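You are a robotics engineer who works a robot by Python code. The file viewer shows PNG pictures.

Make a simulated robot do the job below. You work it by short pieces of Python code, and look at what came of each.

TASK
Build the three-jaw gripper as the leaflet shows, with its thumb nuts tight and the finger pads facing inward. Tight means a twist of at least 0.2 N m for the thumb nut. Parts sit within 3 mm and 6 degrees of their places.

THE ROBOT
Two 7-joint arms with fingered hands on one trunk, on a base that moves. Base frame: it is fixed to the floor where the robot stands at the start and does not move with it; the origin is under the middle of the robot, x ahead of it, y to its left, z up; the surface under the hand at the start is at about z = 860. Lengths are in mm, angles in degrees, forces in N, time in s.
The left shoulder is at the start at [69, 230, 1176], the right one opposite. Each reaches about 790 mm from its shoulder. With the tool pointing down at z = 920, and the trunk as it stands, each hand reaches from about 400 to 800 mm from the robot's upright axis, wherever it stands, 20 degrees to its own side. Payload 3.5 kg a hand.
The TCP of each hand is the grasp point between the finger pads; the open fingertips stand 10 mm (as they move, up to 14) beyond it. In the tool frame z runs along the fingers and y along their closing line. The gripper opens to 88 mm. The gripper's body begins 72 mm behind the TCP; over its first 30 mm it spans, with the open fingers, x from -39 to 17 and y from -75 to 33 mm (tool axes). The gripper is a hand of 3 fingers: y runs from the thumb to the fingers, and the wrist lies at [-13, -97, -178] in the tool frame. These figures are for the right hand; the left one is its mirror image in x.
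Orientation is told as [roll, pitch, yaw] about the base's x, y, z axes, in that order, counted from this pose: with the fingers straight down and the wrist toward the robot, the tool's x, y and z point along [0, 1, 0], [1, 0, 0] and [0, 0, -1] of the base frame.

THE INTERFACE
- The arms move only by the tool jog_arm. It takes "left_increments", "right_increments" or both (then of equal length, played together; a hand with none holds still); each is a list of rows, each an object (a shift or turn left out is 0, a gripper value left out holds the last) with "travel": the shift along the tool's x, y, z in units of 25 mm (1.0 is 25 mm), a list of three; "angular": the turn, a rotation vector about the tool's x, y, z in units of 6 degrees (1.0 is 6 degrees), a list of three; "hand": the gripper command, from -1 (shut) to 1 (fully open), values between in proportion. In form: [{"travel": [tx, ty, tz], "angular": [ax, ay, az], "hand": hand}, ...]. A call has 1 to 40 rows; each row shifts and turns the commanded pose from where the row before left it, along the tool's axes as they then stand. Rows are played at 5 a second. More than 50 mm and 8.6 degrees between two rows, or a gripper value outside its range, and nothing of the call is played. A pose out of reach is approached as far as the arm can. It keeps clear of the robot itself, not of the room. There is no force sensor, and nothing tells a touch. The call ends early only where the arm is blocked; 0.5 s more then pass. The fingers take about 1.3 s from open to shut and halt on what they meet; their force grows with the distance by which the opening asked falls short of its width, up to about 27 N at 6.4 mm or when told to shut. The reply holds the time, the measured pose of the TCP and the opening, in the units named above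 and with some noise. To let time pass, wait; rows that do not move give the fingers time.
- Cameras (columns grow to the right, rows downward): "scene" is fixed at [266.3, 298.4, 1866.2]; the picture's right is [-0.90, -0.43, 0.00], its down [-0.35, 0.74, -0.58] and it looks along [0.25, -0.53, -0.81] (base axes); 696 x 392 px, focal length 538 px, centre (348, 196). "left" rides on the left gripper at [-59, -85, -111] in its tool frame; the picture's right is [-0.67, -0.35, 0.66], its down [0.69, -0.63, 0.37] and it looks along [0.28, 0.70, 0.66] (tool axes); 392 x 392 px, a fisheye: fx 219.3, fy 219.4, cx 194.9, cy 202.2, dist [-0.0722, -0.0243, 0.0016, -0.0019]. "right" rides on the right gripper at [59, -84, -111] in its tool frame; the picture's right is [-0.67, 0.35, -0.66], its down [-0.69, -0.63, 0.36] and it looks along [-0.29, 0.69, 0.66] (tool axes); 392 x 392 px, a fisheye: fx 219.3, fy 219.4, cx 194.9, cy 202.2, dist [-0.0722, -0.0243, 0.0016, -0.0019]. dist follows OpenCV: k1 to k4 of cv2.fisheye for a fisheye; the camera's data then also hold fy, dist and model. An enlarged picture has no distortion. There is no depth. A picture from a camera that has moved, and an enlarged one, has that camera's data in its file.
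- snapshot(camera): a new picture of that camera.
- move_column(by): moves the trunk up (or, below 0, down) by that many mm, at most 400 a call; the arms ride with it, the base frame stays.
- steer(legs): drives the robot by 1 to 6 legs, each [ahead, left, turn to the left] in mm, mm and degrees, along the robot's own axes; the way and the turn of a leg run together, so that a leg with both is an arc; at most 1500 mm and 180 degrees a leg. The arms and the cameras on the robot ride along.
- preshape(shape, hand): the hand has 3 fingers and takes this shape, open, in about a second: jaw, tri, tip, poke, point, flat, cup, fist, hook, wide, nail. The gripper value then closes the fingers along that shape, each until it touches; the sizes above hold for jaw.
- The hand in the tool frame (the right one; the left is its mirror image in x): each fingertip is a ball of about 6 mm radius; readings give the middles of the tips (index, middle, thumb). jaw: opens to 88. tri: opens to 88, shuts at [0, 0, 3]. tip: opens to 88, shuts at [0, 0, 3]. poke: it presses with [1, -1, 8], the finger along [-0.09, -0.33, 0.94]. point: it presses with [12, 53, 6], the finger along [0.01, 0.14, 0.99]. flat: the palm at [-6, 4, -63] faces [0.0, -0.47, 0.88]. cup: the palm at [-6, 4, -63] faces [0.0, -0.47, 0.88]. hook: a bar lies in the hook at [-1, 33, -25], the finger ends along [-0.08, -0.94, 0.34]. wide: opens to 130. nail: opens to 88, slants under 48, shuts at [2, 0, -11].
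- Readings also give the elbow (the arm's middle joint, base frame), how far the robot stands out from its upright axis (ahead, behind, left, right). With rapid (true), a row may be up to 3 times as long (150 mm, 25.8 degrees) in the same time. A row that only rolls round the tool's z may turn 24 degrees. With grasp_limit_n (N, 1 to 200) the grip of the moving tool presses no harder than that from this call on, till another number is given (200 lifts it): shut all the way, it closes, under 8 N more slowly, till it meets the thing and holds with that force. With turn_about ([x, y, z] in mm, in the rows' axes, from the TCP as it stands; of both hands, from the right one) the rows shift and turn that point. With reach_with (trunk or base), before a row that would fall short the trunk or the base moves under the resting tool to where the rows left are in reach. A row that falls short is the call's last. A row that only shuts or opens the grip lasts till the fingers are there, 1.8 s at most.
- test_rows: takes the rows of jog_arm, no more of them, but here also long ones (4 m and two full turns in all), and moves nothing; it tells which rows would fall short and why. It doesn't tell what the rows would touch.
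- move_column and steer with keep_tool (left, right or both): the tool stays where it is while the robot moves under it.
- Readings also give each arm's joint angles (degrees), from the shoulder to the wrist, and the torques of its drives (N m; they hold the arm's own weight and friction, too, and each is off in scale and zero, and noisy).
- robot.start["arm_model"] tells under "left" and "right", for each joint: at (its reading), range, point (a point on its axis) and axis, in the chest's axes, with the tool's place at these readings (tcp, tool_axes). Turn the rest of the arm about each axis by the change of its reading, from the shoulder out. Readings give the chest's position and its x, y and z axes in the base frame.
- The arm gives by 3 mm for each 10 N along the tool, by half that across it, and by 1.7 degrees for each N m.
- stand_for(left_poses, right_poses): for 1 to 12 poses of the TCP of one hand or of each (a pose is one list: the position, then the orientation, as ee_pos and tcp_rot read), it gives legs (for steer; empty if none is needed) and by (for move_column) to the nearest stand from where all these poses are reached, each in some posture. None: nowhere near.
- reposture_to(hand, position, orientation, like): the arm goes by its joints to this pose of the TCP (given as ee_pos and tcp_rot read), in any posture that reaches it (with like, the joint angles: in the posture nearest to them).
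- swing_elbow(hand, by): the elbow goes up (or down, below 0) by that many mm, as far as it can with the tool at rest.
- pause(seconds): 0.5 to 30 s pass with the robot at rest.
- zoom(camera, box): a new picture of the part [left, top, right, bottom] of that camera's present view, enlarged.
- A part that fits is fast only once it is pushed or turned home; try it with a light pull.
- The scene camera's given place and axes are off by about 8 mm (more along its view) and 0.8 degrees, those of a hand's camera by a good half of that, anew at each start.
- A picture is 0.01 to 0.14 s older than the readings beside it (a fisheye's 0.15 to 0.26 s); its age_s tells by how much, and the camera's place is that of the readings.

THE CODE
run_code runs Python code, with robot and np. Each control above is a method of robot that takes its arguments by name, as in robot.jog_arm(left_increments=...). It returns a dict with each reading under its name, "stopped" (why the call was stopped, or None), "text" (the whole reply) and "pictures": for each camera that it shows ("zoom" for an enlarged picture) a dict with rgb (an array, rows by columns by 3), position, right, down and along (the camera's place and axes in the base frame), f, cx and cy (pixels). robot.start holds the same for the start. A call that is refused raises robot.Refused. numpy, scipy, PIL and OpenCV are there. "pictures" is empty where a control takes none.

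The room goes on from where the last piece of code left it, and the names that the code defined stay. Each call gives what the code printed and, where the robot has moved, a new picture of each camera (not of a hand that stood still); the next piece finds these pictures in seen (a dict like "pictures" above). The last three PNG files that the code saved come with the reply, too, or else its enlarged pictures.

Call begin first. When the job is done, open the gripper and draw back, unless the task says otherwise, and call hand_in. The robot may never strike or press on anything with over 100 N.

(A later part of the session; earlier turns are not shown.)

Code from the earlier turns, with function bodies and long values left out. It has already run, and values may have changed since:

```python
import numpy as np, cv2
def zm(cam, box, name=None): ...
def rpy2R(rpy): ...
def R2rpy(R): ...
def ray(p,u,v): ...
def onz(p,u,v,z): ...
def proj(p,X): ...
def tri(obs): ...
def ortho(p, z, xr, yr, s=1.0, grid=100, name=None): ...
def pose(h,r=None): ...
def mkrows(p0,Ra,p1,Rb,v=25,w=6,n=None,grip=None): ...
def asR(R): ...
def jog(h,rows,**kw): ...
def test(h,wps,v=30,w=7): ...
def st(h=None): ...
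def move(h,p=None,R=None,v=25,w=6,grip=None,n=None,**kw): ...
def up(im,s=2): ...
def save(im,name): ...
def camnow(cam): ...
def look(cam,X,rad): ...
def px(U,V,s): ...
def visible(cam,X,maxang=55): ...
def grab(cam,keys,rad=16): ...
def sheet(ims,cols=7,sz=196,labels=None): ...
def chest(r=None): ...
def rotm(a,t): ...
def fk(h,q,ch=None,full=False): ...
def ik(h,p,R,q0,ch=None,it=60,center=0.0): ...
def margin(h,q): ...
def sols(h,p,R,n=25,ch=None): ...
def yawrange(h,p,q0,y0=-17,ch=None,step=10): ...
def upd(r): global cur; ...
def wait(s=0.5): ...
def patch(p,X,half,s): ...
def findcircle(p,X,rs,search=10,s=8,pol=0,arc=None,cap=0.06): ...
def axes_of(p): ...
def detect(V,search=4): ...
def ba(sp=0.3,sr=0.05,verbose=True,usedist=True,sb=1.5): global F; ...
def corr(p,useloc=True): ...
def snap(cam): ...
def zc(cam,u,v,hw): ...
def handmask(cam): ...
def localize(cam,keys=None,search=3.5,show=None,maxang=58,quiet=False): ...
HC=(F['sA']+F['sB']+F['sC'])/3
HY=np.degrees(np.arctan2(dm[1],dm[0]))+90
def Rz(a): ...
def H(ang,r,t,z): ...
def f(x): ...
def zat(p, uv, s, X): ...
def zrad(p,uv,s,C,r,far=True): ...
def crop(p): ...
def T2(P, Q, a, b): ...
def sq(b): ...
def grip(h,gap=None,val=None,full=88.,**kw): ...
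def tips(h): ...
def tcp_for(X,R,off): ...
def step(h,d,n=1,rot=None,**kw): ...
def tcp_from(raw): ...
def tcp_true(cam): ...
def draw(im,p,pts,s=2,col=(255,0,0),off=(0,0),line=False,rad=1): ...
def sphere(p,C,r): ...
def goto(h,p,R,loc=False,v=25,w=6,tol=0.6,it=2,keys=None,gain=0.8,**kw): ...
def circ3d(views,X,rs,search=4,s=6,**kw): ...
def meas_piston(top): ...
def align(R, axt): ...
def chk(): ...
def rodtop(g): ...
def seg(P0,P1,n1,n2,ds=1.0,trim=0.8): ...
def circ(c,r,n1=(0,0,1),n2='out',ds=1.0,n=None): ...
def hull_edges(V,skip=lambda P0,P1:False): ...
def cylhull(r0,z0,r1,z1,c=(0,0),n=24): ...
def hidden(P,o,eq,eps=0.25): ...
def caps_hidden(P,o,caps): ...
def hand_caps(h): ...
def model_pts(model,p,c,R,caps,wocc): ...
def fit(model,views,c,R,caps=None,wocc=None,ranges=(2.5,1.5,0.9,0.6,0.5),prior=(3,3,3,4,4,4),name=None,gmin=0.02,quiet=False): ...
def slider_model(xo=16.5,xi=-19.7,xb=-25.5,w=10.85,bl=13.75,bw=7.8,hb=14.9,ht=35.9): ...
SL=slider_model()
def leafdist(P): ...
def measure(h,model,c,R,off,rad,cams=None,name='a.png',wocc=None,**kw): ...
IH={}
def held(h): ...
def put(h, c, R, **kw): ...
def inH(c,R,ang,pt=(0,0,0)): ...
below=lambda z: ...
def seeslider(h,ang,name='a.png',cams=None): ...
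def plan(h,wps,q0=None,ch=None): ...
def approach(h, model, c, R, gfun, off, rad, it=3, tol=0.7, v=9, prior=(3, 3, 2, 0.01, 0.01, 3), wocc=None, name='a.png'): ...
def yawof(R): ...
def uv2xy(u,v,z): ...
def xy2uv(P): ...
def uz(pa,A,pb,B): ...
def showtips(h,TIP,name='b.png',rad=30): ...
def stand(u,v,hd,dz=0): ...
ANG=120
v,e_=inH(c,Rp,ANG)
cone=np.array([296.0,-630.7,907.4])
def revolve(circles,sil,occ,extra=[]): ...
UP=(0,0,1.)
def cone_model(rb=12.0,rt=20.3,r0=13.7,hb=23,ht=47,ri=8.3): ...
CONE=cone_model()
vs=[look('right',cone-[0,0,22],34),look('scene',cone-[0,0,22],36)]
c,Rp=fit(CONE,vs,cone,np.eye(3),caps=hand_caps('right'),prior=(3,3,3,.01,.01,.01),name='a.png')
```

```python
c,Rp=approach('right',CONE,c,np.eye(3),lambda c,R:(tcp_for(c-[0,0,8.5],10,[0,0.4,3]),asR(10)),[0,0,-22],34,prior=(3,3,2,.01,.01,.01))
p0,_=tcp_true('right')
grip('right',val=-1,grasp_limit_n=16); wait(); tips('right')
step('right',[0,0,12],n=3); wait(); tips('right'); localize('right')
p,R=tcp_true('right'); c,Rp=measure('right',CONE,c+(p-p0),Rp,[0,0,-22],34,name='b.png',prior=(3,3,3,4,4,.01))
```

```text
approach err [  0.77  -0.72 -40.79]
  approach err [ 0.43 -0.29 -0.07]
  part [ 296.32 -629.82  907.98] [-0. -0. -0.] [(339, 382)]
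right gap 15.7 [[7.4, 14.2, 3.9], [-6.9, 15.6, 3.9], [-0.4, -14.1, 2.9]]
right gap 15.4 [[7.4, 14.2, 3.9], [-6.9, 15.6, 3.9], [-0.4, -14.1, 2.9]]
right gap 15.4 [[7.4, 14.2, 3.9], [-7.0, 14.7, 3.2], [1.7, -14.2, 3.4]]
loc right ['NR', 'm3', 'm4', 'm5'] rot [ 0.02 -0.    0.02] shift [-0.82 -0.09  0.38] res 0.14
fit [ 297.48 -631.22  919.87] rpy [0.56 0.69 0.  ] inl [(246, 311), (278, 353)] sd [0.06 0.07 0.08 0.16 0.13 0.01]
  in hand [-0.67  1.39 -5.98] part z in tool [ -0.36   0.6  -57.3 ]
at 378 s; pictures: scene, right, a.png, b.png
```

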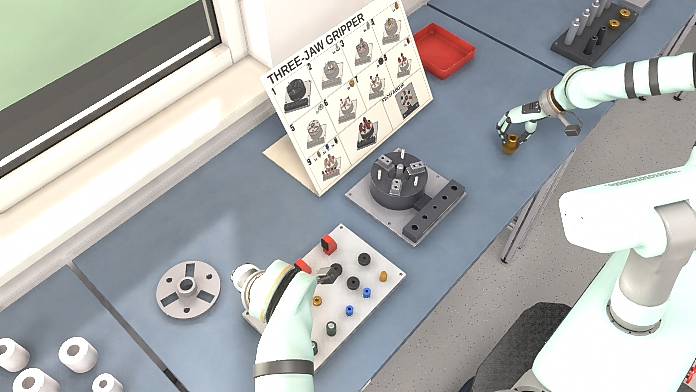

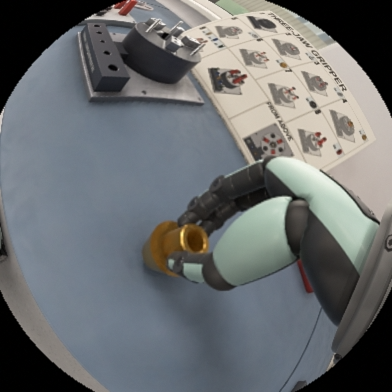

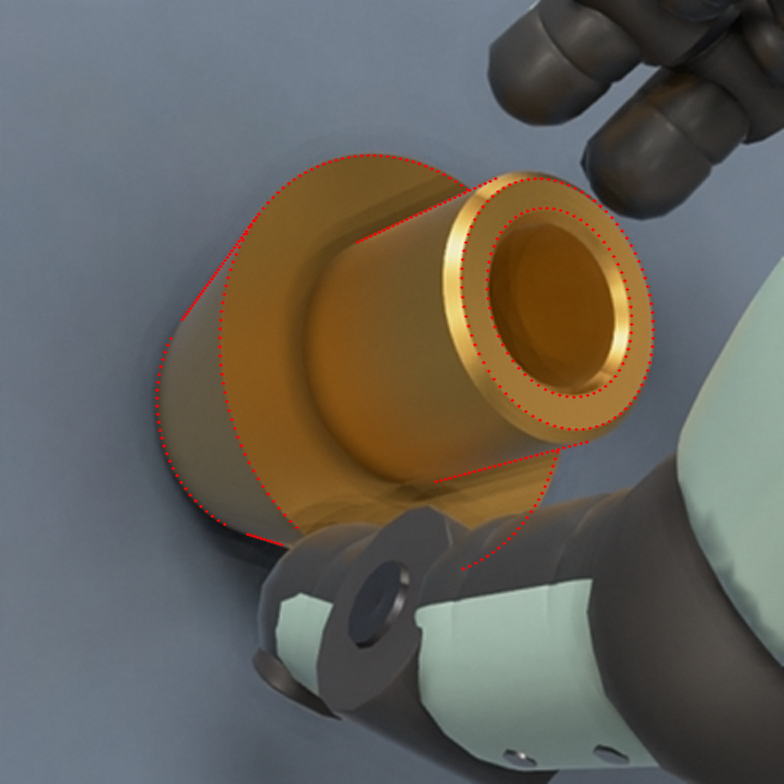

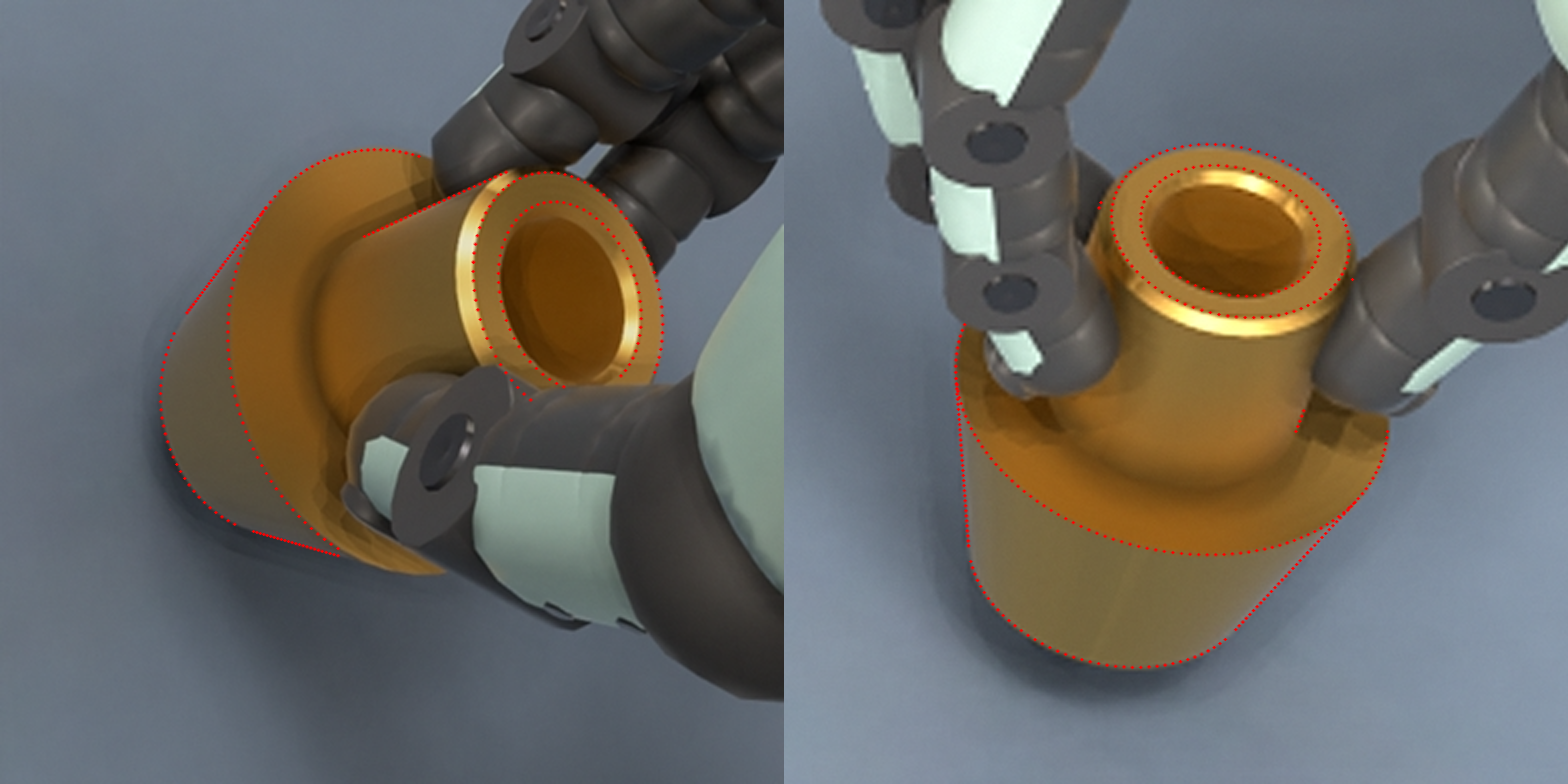

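```python
def putr(h,c,hyaw,**kw):
    Rt=align(asR(hyaw),-IH[h][1][:,2]); goto(h,np.array(c,float)-Rt@IH[h][0],Rt,**kw)
def tiltof(R): return np.degrees(R[:2,2])
ROD=np.array([HC[0]-0.5,HC[1]-0.6,949.2])
step('right',[15,10,45],n=6); step('right',[30,20,50],n=6); tips('right')
putr('right',[ROD[0],ROD[1],1018],20,v=12,it=1,loc=True); tips('right')
vs=[look('right',ROD,12),look('scene',ROD,12)]; A,ra,da=circ3d(vs,ROD,[4.9,5.0,5.1],search=2); print('rod',A-[HC[0],HC[1],0],ra,[d['score'] for d in da])
c,Rp=measure('right',CONE,*held('right'),[0,0,-22],34,name='b.png',prior=(3,3,3,4,4,.01))
putr('right',[ROD[0],ROD[1],1000],20,v=5,it=3,tol=0.45,loc=True); tips('right')
c,Rp=measure('right',CONE,*held('right'),[0,0,-28],36,prior=(3,3,3,4,4,.01)); print(c+Rp@[0,0,-47]-ROD,tiltof(Rp))
```

```text
right gap 15.4 [[7.4, 14.2, 3.9], [-8.4, 15.9, 2.5], [-0.4, -13.5, 1.9]]
  >> right hand out of reach, approached as far as the arm can: row 18 (row 18: joint 2 at its end (1 is at the shoulder); short by 6.0 mm and 0.0 degrees)
right at [ 469.11 -438.31 1012.63] [-0.37 -0.57 18.98] err [-20.44 -22.61   0.64] q [-59.3, 146.0, 85.5, 96.8, 116.6, -57.4, 34.3]
right gap 15.5 [[7.4, 14.2, 3.9], [-7.9, 15.4, 3.1], [-0.4, -13.5, 1.9]]
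rod [ -0.53  -0.89 949.05] [0.19 0.19] [0.579422116279602, 0.6506868600845337]
fit [ 470.97 -438.75 1018.75] rpy [-0.03  0.16  9.02] inl [(282, 335), (315, 355)] sd [0.06 0.06 0.08 0.14 0.13 0.01]
  in hand [-1.07  1.67 -6.1 ] part z in tool [ -0.37   0.73 -57.29]
  >> right hand out of reach, approached as far as the arm can: row 1 (row 1: joint 2 at its end (1 is at the shoulder); short by 4.0 mm and 0.0 degrees)
  >> right hand out of reach, approached as far as the arm can: row 1 (row 1: joint 2 at its end (1 is at the shoulder); short by 5.0 mm and 0.0 degrees)
  >> right hand out of reach, approached as far as the arm can: row 1 (row 1: joint 2 at its end (1 is at the shoulder); short by 5.0 mm and 0.0 degrees)
right at [ 471.48 -439.81 1011.94] [-0.21 -0.85 18.5 ] err [-17.69 -24.39  18.06] q [-59.4, 146.0, 85.3, 96.7, 116.2, -56.9, 34.6]
right gap 15.4 [[7.4, 14.2, 3.9], [-7.9, 15.4, 3.1], [-0.4, -13.5, 1.9]]
fit [ 472.88 -440.36 1018.1 ] rpy [-0.15 -0.47  8.55] inl [(240, 334), (289, 354)] sd [0.07 0.07 0.08 0.15 0.14 0.01]
  in hand [-0.98  1.24 -6.14] part z in tool [  0.02   0.42 -57.3 ]
[-17.74 -24.58  21.9 ] [-0.48  0.08]
at 389 s; pictures: scene, right, b.png, a.png
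```

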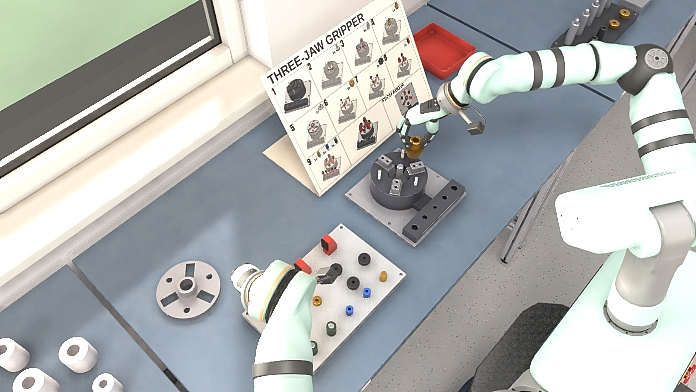

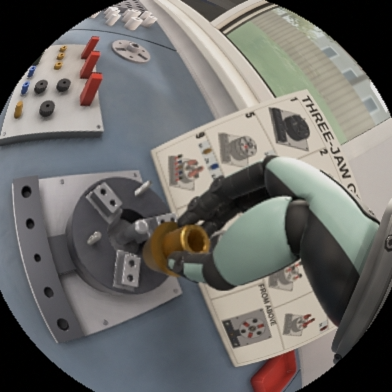

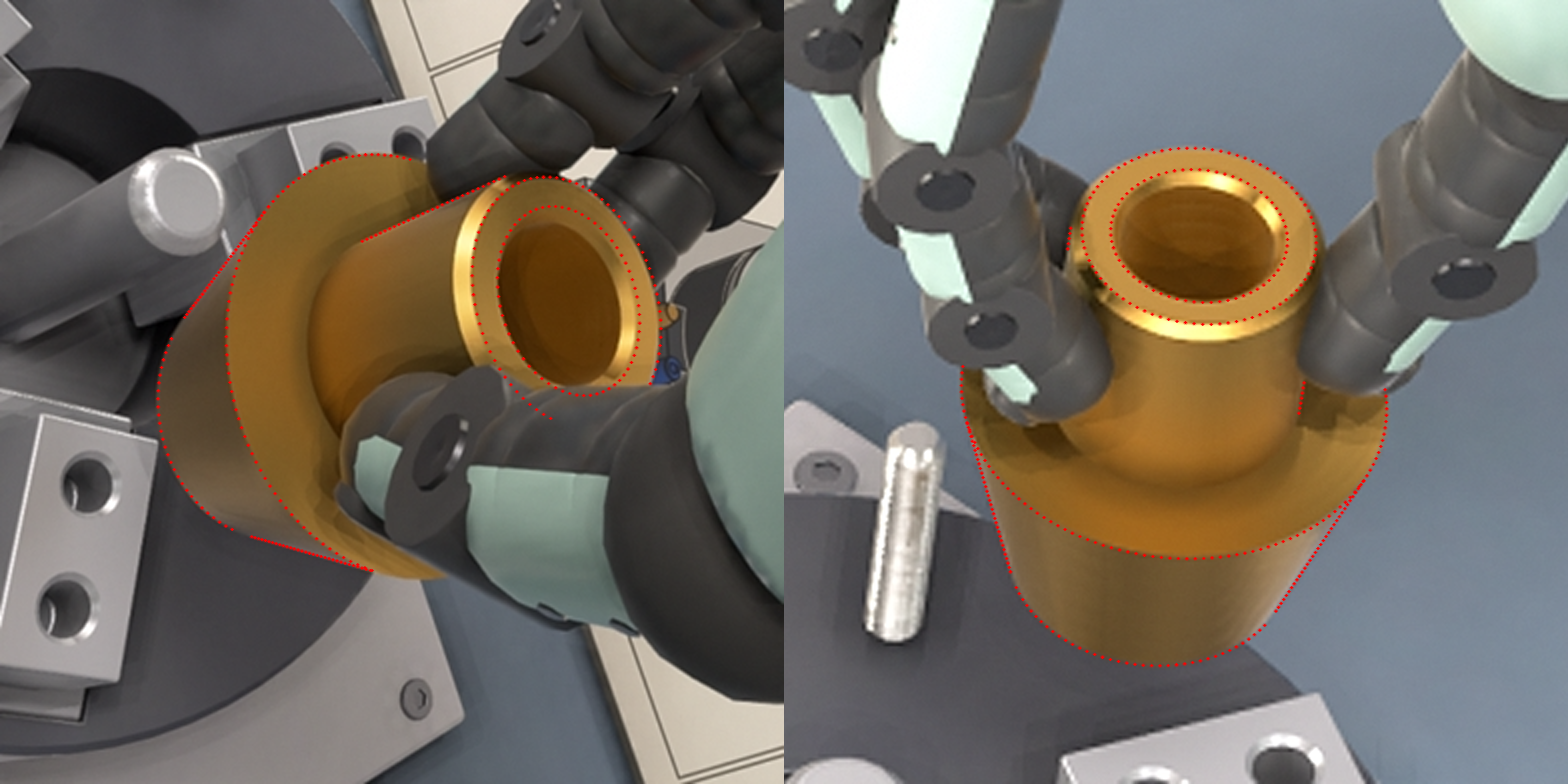

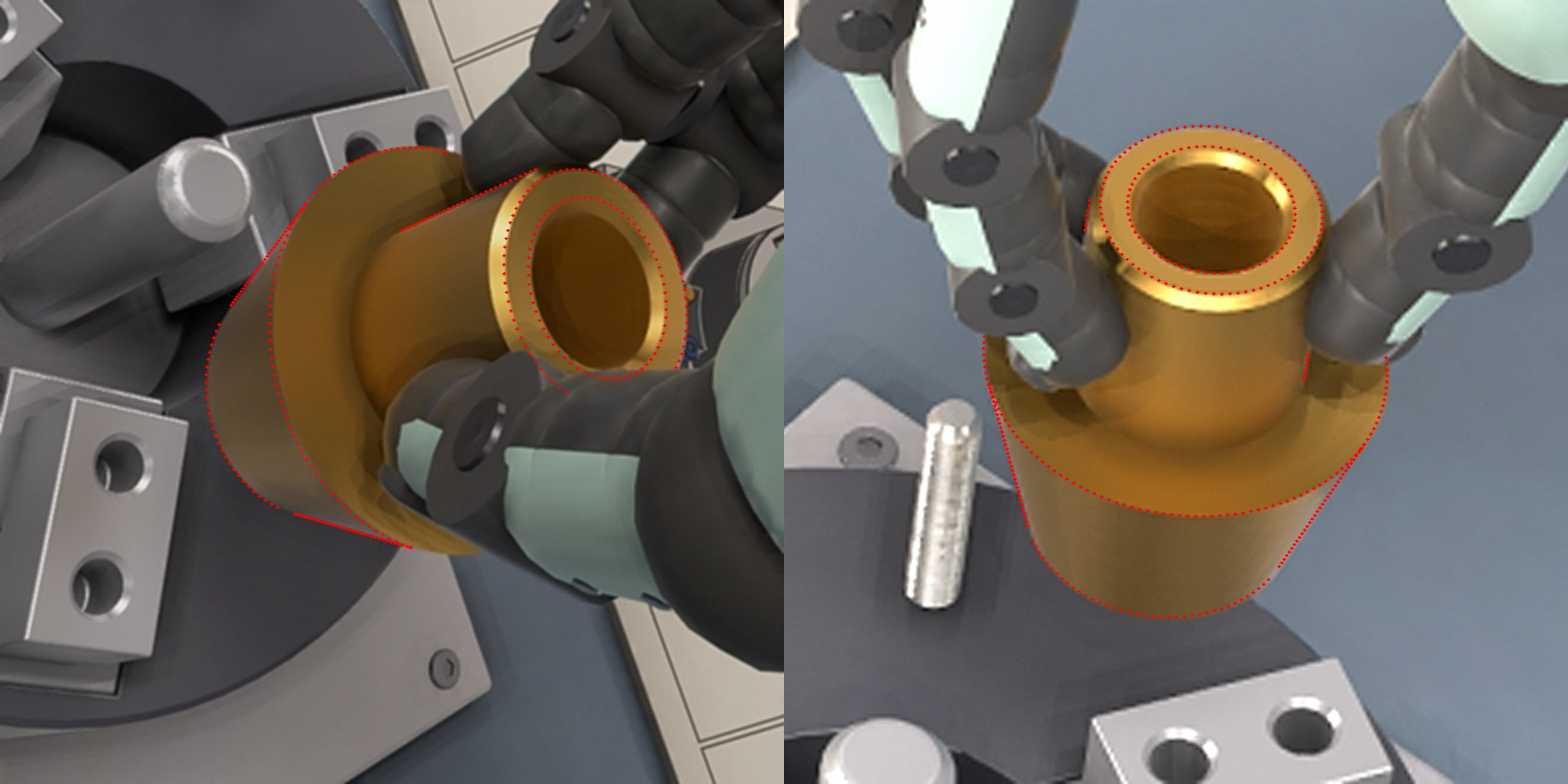

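```python
goto('right',[340,-600,1005],15,v=12,it=1); st('right')
goto('right',[330,-610,915],15,v=10,it=1); st('right')
r=upd(robot.swing_elbow(hand='right',by=-150)); st('right'); tips('right')
```

```text
right at [ 339.52 -599.73 1005.76] [-0.24  0.26 14.97] err [-0.48  0.27  0.76] q [-45.9, 113.7, 65.6, 108.9, 128.1, -59.2, 12.1]
right [341.1, -600.2, 1005.1] [-0.2, 0.2, 15.0] gap 15.3 q [-45.9, 113.7, 65.6, 108.9, 128.1, -59.2, 12.1] elb [-38.3, -667.8, 1187.0] chest [17.0, -150.3, 1081.7]
right at [ 328.01 -609.42  914.7 ] [-0.06 -0.23 14.92] err [-1.99  0.58 -0.3 ] q [-53.0, 113.8, 55.7, 112.8, 117.2, -39.5, 4.6]
right [328.9, -608.1, 914.3] [-0.1, -0.2, 14.9] gap 14.4 q [-53.0, 113.8, 55.7, 112.8, 117.2, -39.5, 4.6] elb [-37.6, -673.4, 1177.9] chest [17.1, -150.4, 1081.7]
  >> right hand out of reach, approached as far as the arm can: row 1
right [329.0, -608.0, 914.5] [-0.1, -0.2, 14.9] gap 14.4 q [-53.0, 113.8, 55.7, 112.8, 117.2, -39.6, 4.6] elb [-37.6, -673.4, 1177.9] chest [17.1, -150.3, 1081.7]
right gap 14.4 [[6.9, 13.7, 3.2], [-7.1, 14.5, 2.7], [-0.4, -13.5, 1.9]]
at 396 s; pictures: scene, right
```

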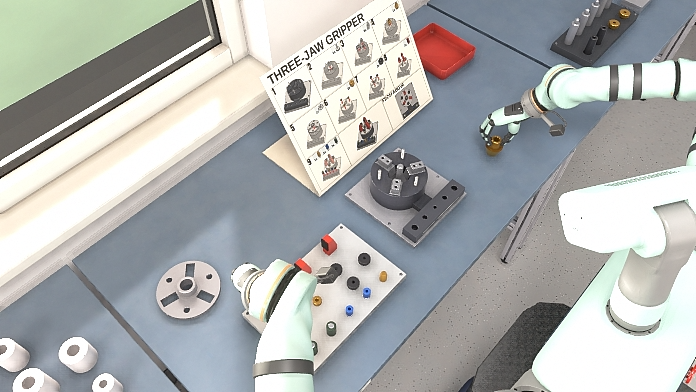

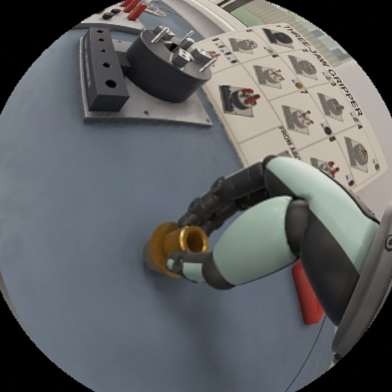

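```python
print(test('right',[([385,-560,915],15),([385,-560,901],15)]))
putr('right',[385,-560,920],15,v=10,it=1,loc=True); st('right')
c,Rp=measure('right',CONE,*held('right'),[0,0,-22],34,name='b.png',prior=(3,3,3,4,4,.01))
step('right',[0,0,907.2-c[2]],n=5); wait(); localize('right',quiet=True)
c,Rp=measure('right',CONE,*held('right'),[0,0,-22],34,name='b.png',prior=(3,3,3,4,4,.01))
```

```text
every row is in reach
right fingertips at the last pose, as now bent (base frame): [[398.0, -551.0, 897.0], [403.0, -564.0, 897.0], [373.0, -565.0, 897.0]]
right at [ 385.45 -558.66  913.73] [ 0.09 -0.47 14.97] err [ 1.86  0.7  -0.12] q [-47.0, 129.1, 48.5, 109.9, 113.3, -30.7, 15.0]
right [386.6, -558.2, 912.6] [0.1, -0.6, 15.0] gap 14.4 q [-47.0, 129.1, 48.5, 109.9, 113.3, -30.7, 15.0] elb [35.0, -653.2, 1209.3] chest [17.4, -150.1, 1082.0]
fit [ 386.34 -559.6   919.39] rpy [-0.11 -0.95  5.02] inl [(263, 329), (263, 350)] sd [0.07 0.06 0.08 0.16 0.14 0.01]
  in hand [-1.12  0.66 -5.66] part z in tool [  0.37  -0.45 -57.3 ]
fit [ 388.   -559.81  908.9 ] rpy [0.06 0.05 5.04] inl [(264, 322), (290, 351)] sd [0.07 0.07 0.08 0.15 0.13 0.01]
  in hand [-1.4   1.35 -6.54] part z in tool [ -0.07   0.58 -57.3 ]
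at 401 s; pictures: scene, right, b.png
```

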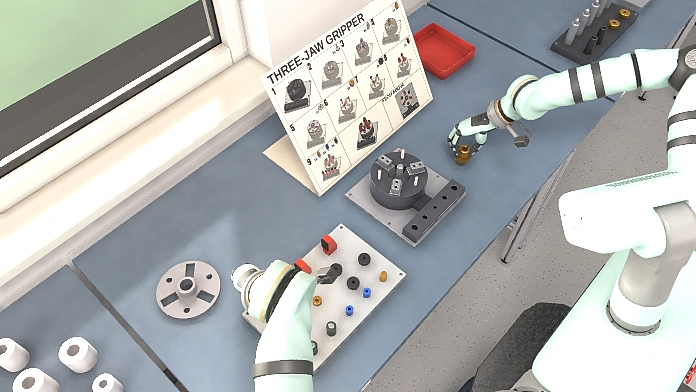

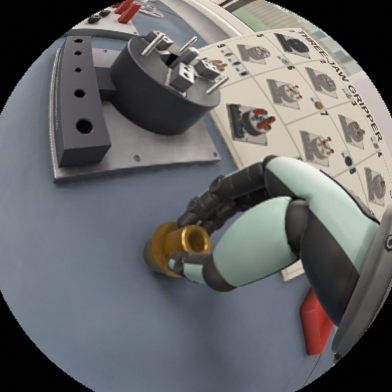

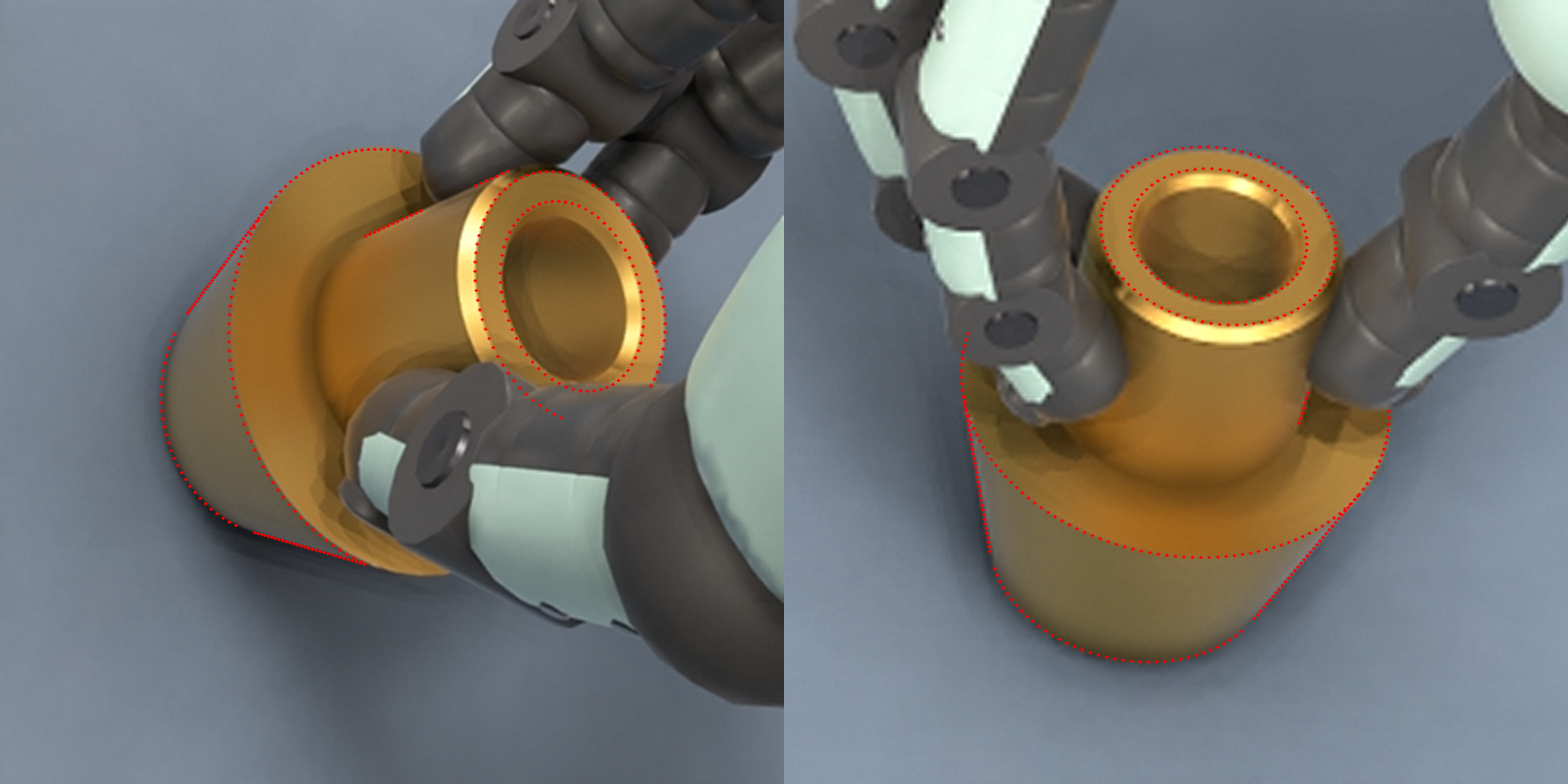

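```python
cone=c.copy()
grip('right',42); step('right',[0,0,60],n=4); goto('right',[380,-570,1090],10,it=1)
q,e=ik('right',[380,-570,1090],10,[65,55,-35,106,90,-100,70],it=90,center=0.5); print(q,e)
r=upd(robot.reposture_to(hand='right',position=[380,-570,1090],orientation=[0,0,10],like=[float(x) for x in q])); st('right')
goto('right',cone+[0,0,35],15,it=1,loc=True); st('right')
```

```text
right gap 41.4 [[8.3, 26.2, 4.1], [-6.9, 26.3, 2.9], [-0.2, -27.5, 2.7]]
right at [ 382.01 -571.88 1090.85] [0.14 0.27 9.95] err [ 2.01 -1.88  0.85] q [-24.9, 126.2, 53.8, 99.2, 138.1, -66.6, 22.3]
[  71.19   85.59  -22.01  106.68  126.08 -100.46   45.95] 6.035231267163658e-13
right [379.0, -570.1, 1089.3] [0.0, 0.1, 10.0] gap 41.5 q [71.1, 85.5, -22.8, 107.4, 125.4, -99.8, 46.3] elb [47.1, -688.5, 1127.7] chest [17.2, -149.4, 1087.1]
right at [ 388.8  -562.23  944.39] [ 0.16 -0.07 15.01] err [ 0.79 -2.42  0.48] q [46.5, 78.2, -19.1, 114.0, 104.8, -81.1, 33.8]
right [389.5, -561.2, 944.0] [0.2, -0.1, 15.0] gap 41.5 q [46.5, 78.2, -19.1, 114.0, 104.8, -81.1, 33.8] elb [34.2, -690.0, 1049.7] chest [15.6, -149.7, 1088.8]
at 411 s; pictures: scene, right, 2202_zoom.png, 2203_zoom.png, 2204_zoom.png
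```

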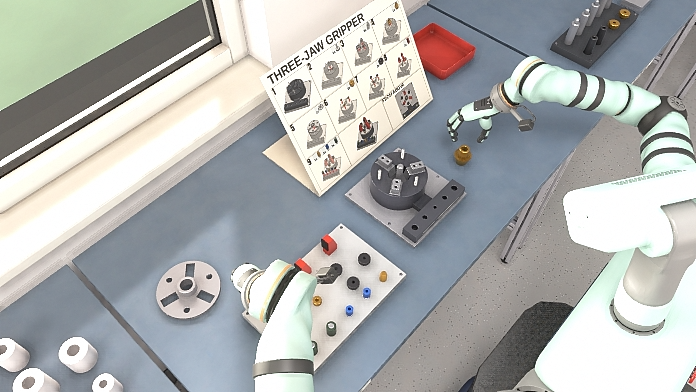

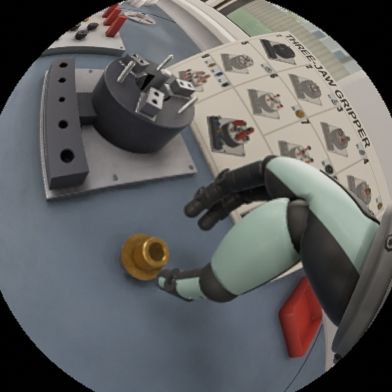

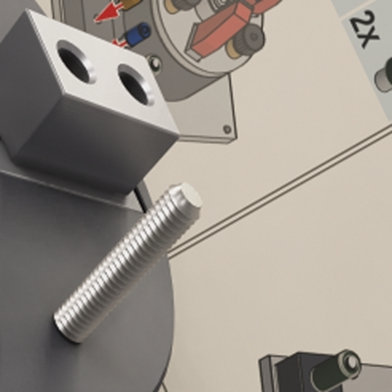

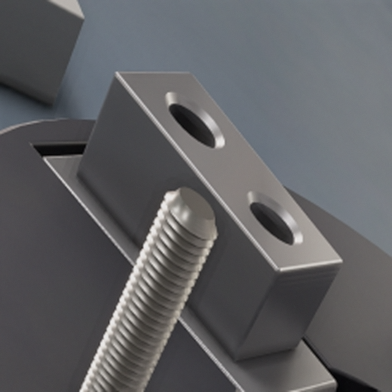

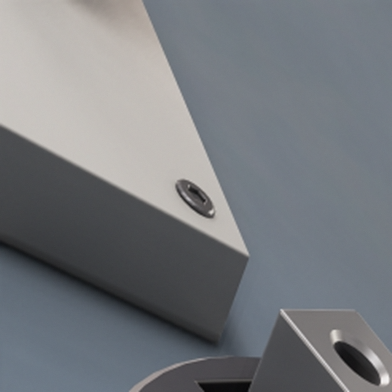

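```python
def jog(h,rows,soft=False,**kw):
    for i in range(0,len(rows),40):
        r=upd(robot.jog_arm(**{h+'_increments':rows[i:i+40]},**kw))
        if r.get('stopped') or 'out of reach' in r['text']:
            if soft: break
            raise RuntimeError('short or stopped')
    return r
c,Rp=fit(CONE,[look('right',cone-[0,0,22],34),look('scene',cone-[0,0,22],36)],cone,np.eye(3),caps=hand_caps('right'),prior=(3,3,3,.01,.01,.01))
c,Rp=approach('right',CONE,c,np.eye(3),lambda c,R:(tcp_for(c-[0,0,8.5],15,[0,0.4,3]),asR(15)),[0,0,-22],34,prior=(3,3,2,.01,.01,.01),name=None)
p0,_=tcp_true('right')
grip('right',val=-1,grasp_limit_n=16); wait(); tips('right')
step('right',[0,0,12],n=3); wait(); tips('right'); localize('right',quiet=True)
p,R=tcp_true('right'); c,Rp=measure('right',CONE,c+(p-p0),Rp,[0,0,-22],34,name='b.png',prior=(3,3,3,4,4,.01))
assert fit.info[0][0]>180
step('right',[15,15,95],n=9); tips('right'); st('right')
ROD=np.array([HC[0]-0.5,HC[1]-0.8,949.1])
putr('right',[ROD[0],ROD[1],1015],20,v=12,it=1,loc=True); tips('right')
c,Rp=measure('right',CONE,*held('right'),[0,0,-22],34,name='b.png',prior=(3,3,3,4,4,.01))
putr('right',[ROD[0],ROD[1],1000],20,v=5,it=3,tol=0.45,loc=True); tips('right')
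c,Rp=measure('right',CONE,*held('right'),[0,0,-28],36,prior=(3,3,3,4,4,.01)); print(c+Rp@[0,0,-47]-ROD,tiltof(Rp))
```

```text
fit [ 387.71 -559.97  908.74] rpy [-0.  0. -0.] inl [(306, 410), (334, 445)] sd [0.04 0.05 0.08 0.01 0.01 0.01]
  approach err [ -1.47   2.15 -41.15]
  approach err [ 0.44 -0.72 -0.35]
  approach err [-0.68 -0.56  0.02]
  approach err [-0.42 -0.64  0.71]
  part [ 387.9  -559.62  907.87] [-0. -0. -0.] [(343, 381)]
right gap 15.6 [[7.6, 11.7, 2.8], [-7.0, 13.7, 3.4], [-0.3, -15.1, 2.6]]
right gap 15.3 [[7.6, 11.7, 2.8], [-7.0, 13.7, 3.4], [-0.3, -15.1, 2.6]]
right gap 15.2 [[8.4, 12.0, 3.6], [-7.0, 13.7, 3.4], [-0.3, -15.1, 2.6]]
fit [ 387.42 -560.41  920.67] rpy [-0.13  0.62 -0.  ] inl [(240, 324), (293, 352)] sd [0.06 0.07 0.08 0.15 0.12 0.01]
  in hand [-0.92  0.01 -6.8 ] part z in tool [ -0.26   0.67 -57.3 ]
right gap 16.1 [[8.4, 12.0, 3.6], [-7.6, 14.2, 3.3], [0.8, -14.9, 1.8]]
right [404.8, -543.5, 1011.0] [-0.1, -0.1, 15.0] gap 16.1 q [62.3, 78.2, -23.6, 111.4, 113.1, -91.0, 41.4] elb [65.9, -686.3, 1078.9] chest [16.4, -150.3, 1085.8]
right at [ 489.25 -414.36 1006.21] [-0.08 -0.89 20.12] err [-1.53  0.83 -1.99] q [79.9, 54.1, -38.3, 103.0, 101.4, -96.4, 52.3]
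right gap 16.1 [[7.8, 11.3, 2.9], [-7.4, 14.3, 3.1], [0.1, -15.0, 1.4]]
fit [ 489.52 -415.29 1013.3 ] rpy [-0.89 -0.34  5.15] inl [(240, 317), (281, 345)] sd [0.07 0.07 0.09 0.14 0.14 0.01]
  in hand [-0.98  0.03 -7.09] part z in tool [  0.87   0.8  -57.29]
right at [ 490.88 -415.12  993.19] [ 0.89 -0.65 20.12] err [ 0.17 -0.11  0.26] q [78.2, 53.6, -38.3, 102.6, 100.4, -94.9, 51.2]
right gap 14.6 [[7.8, 11.3, 2.9], [-8.7, 15.2, 2.3], [0.4, -15.2, 2.4]]
fit [ 491.55 -416.75  999.77] rpy [1.51 0.38 5.17] inl [(261, 311), (297, 345)] sd [0.07 0.07 0.09 0.14 0.14 0.01]
  in hand [-1.66  0.15 -6.61] part z in tool [ -0.66   0.63 -57.29]
[0.11 0.5  3.69] [ 0.51 -1.47]
at 428 s; pictures: scene, right, b.png, a.png
```

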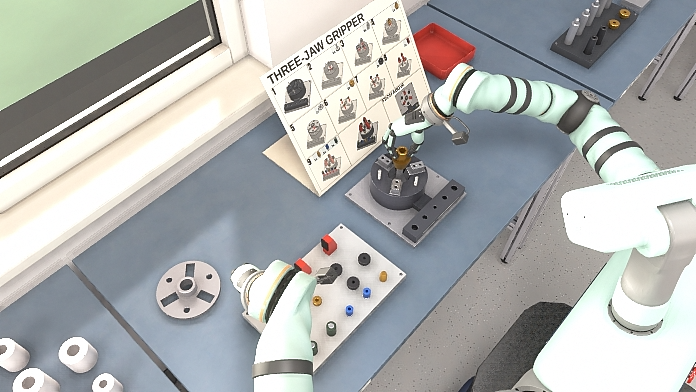

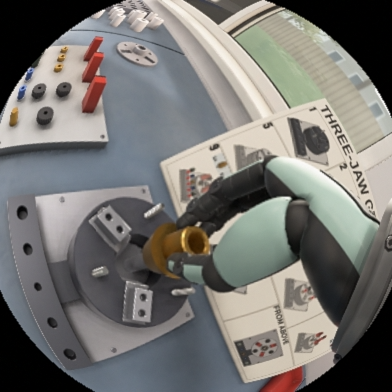

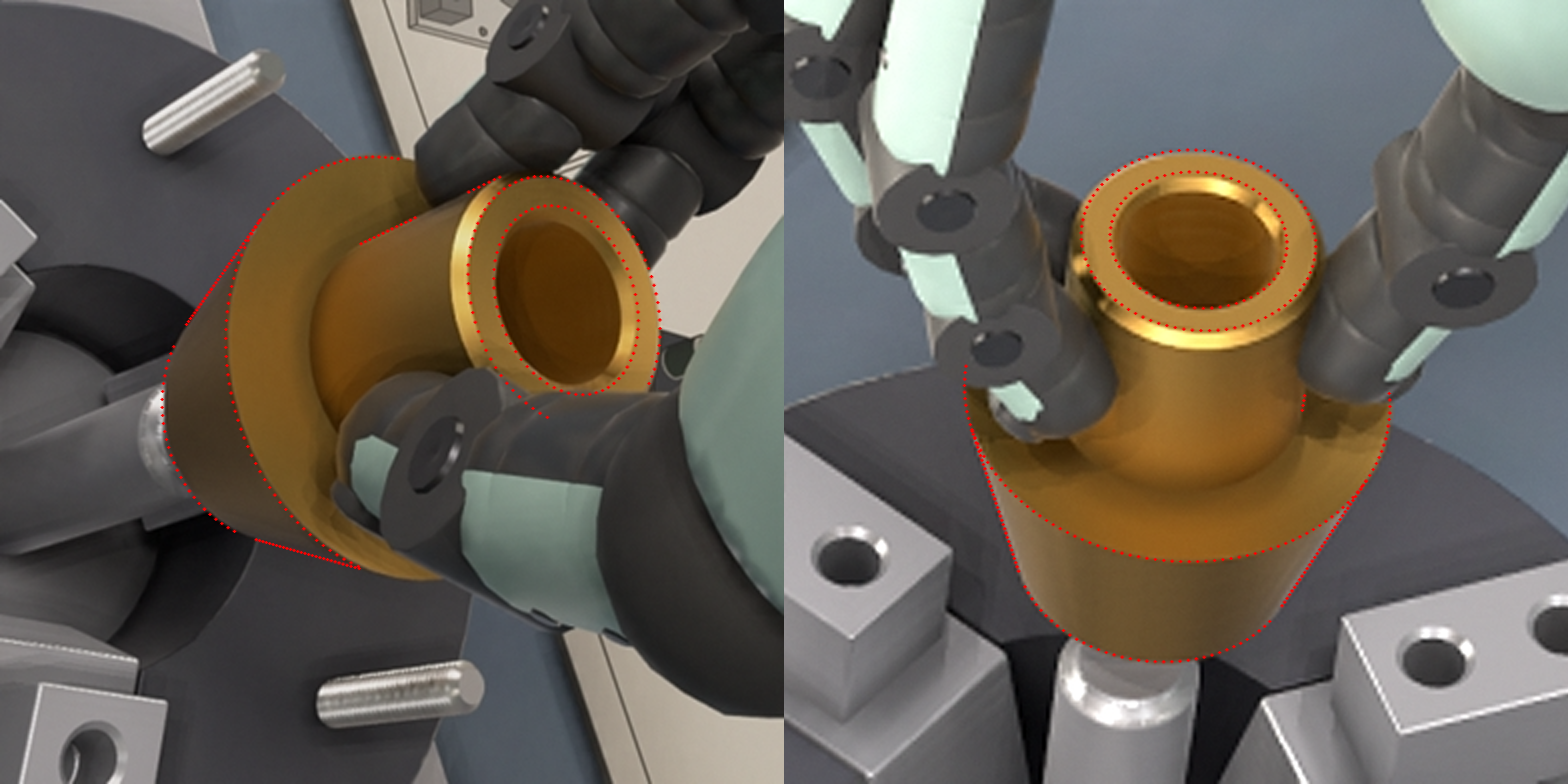

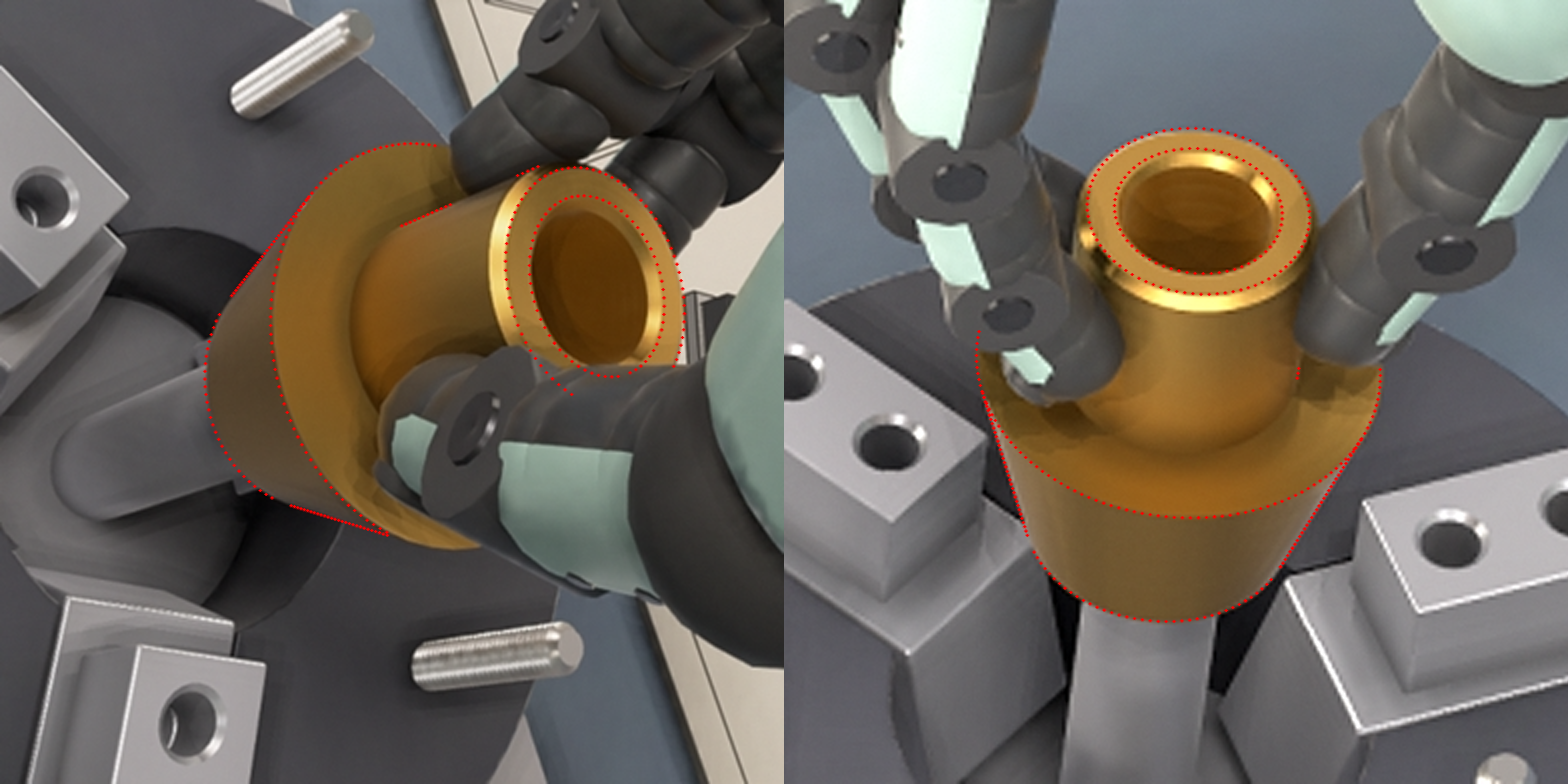

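```python
for dz in [11,15,14]:
    lat=(ROD-c)[:2]*0.7 if dz!=11 else np.zeros(2)
    step('right',[lat[0],lat[1],-dz],n=5); wait(); localize('right',quiet=True); tips('right')
    z0=IH['right'][0][2]
    c,Rp=measure('right',CONE,*held('right'),[0,0,-20],34,prior=(3,3,3,3,3,.01),wocc=below(938)); print(c-ROD,tiltof(Rp))
    if abs(IH['right'][0][2]-z0)>1.5: print('pushed up in hand'); break
```

```text
right gap 15.2 [[7.8, 11.3, 2.9], [-7.4, 15.3, 3.8], [-0.6, -14.9, 2.3]]
fit [ 492.32 -416.22  989.13] rpy [0.79 0.18 5.17] inl [(268, 321), (275, 347)] sd [0.07 0.06 0.08 0.13 0.13 0.01]
  in hand [-1.15  0.07 -6.94] part z in tool [  0.06   0.63 -57.3 ]
[ 1.31 -0.18 40.03] [ 0.25 -0.77]
right gap 15.1 [[8.8, 12.3, 3.6], [-8.4, 14.5, 2.8], [1.8, -14.7, 2.1]]
fit [ 492.05 -415.78  973.98] rpy [0.33 0.31 5.17] inl [(215, 242), (227, 275)] sd [0.07 0.07 0.09 0.21 0.21 0.01]
  in hand [-0.62  0.3  -6.83] part z in tool [  0.5    0.84 -57.29]
[ 1.03  0.26 24.88] [ 0.33 -0.3 ]
right gap 14.7 [[8.6, 12.4, 2.7], [-7.8, 15.3, 2.6], [0.4, -15.6, 2.8]]
fit [ 491.28 -415.16  959.19] rpy [-5.87 -0.43  5.17] inl [(98, 165), (107, 159)] sd [0.09 0.1  0.14 0.5  0.69 0.01]
  in hand [-0.83  0.63 -6.19] part z in tool [  6.64   1.75 -56.89]
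[ 0.27  0.88 10.09] [-0.96  5.8 ]
at 434 s; pictures: scene, right, a.png
```

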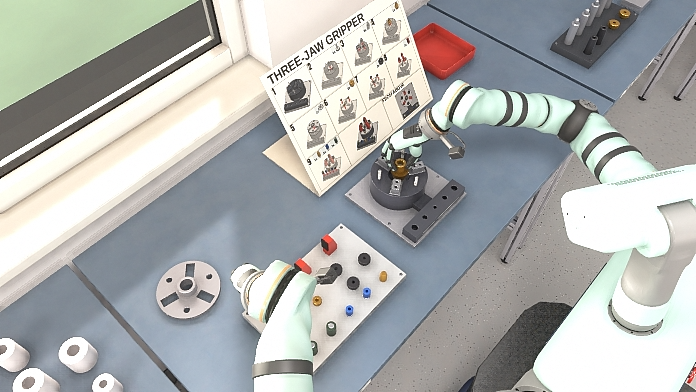

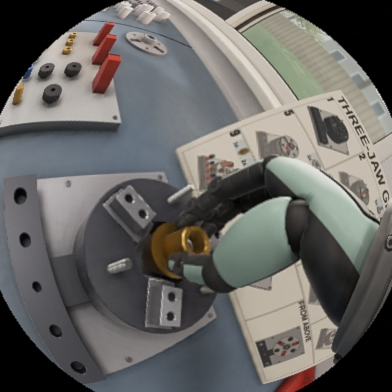

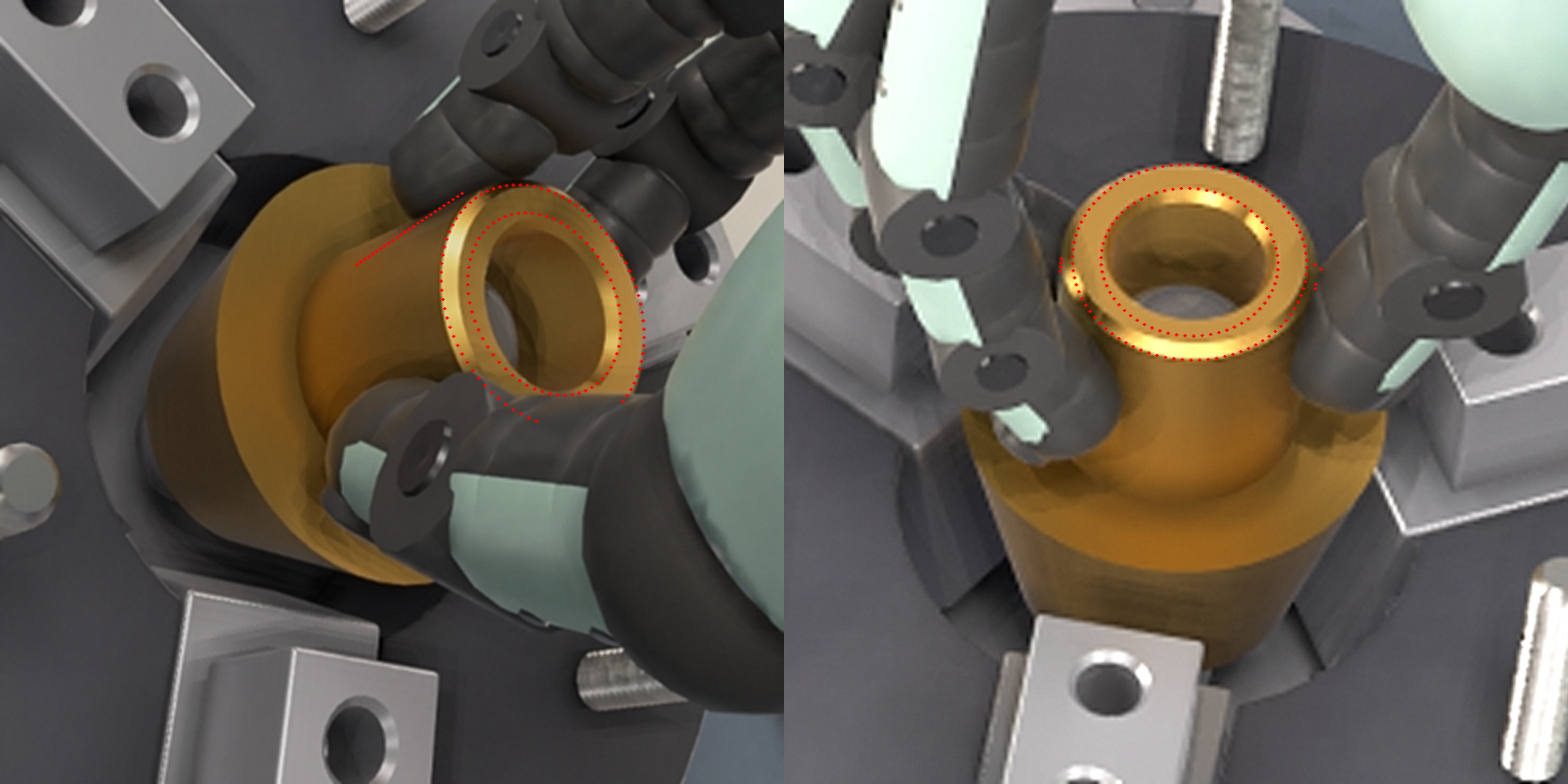

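```python
IH['right']=(IH['right'][0],tcp_true('right')[1].T)
for dz in [11,5]:
    step('right',[0,0,-dz],n=4); wait(); localize('right',quiet=True); tips('right')
    c,Rp=measure('right',CONE,held('right')[0],np.eye(3),[0,0,-14],34,prior=(3,3,3,.3,.3,.01),wocc=below(918)); print(c-[HC[0],HC[1],0],tcp_true('right')[0])
```

```text
right gap 13.9 [[8.6, 12.4, 2.7], [-7.7, 13.5, 3.0], [0.4, -15.6, 2.8]]
fit [ 491.51 -415.95  948.84] rpy [0.16 0.29 0.  ] inl [(198, 241), (197, 260)] sd [0.06 0.07 0.1  0.19 0.2  0.01]
  in hand [-1.34  0.26 -6.49] part z in tool [  0.66   0.86 -57.29]
[ -0.    -0.7  948.84] [ 490.84 -414.66  942.37]
right gap 13.9 [[9.5, 11.5, 3.8], [-7.7, 13.5, 3.0], [0.6, -14.8, 2.1]]
fit [ 492.36 -415.62  945.07] rpy [0.15 0.13 0.  ] inl [(169, 217), (174, 249)] sd [0.07 0.08 0.11 0.2  0.22 0.01]
  in hand [-1.39  0.13 -6.39] part z in tool [  0.74   0.71 -57.29]
[  0.84  -0.37 945.07] [ 491.79 -414.24  938.71]
at 437 s; pictures: scene, right, a.png
```

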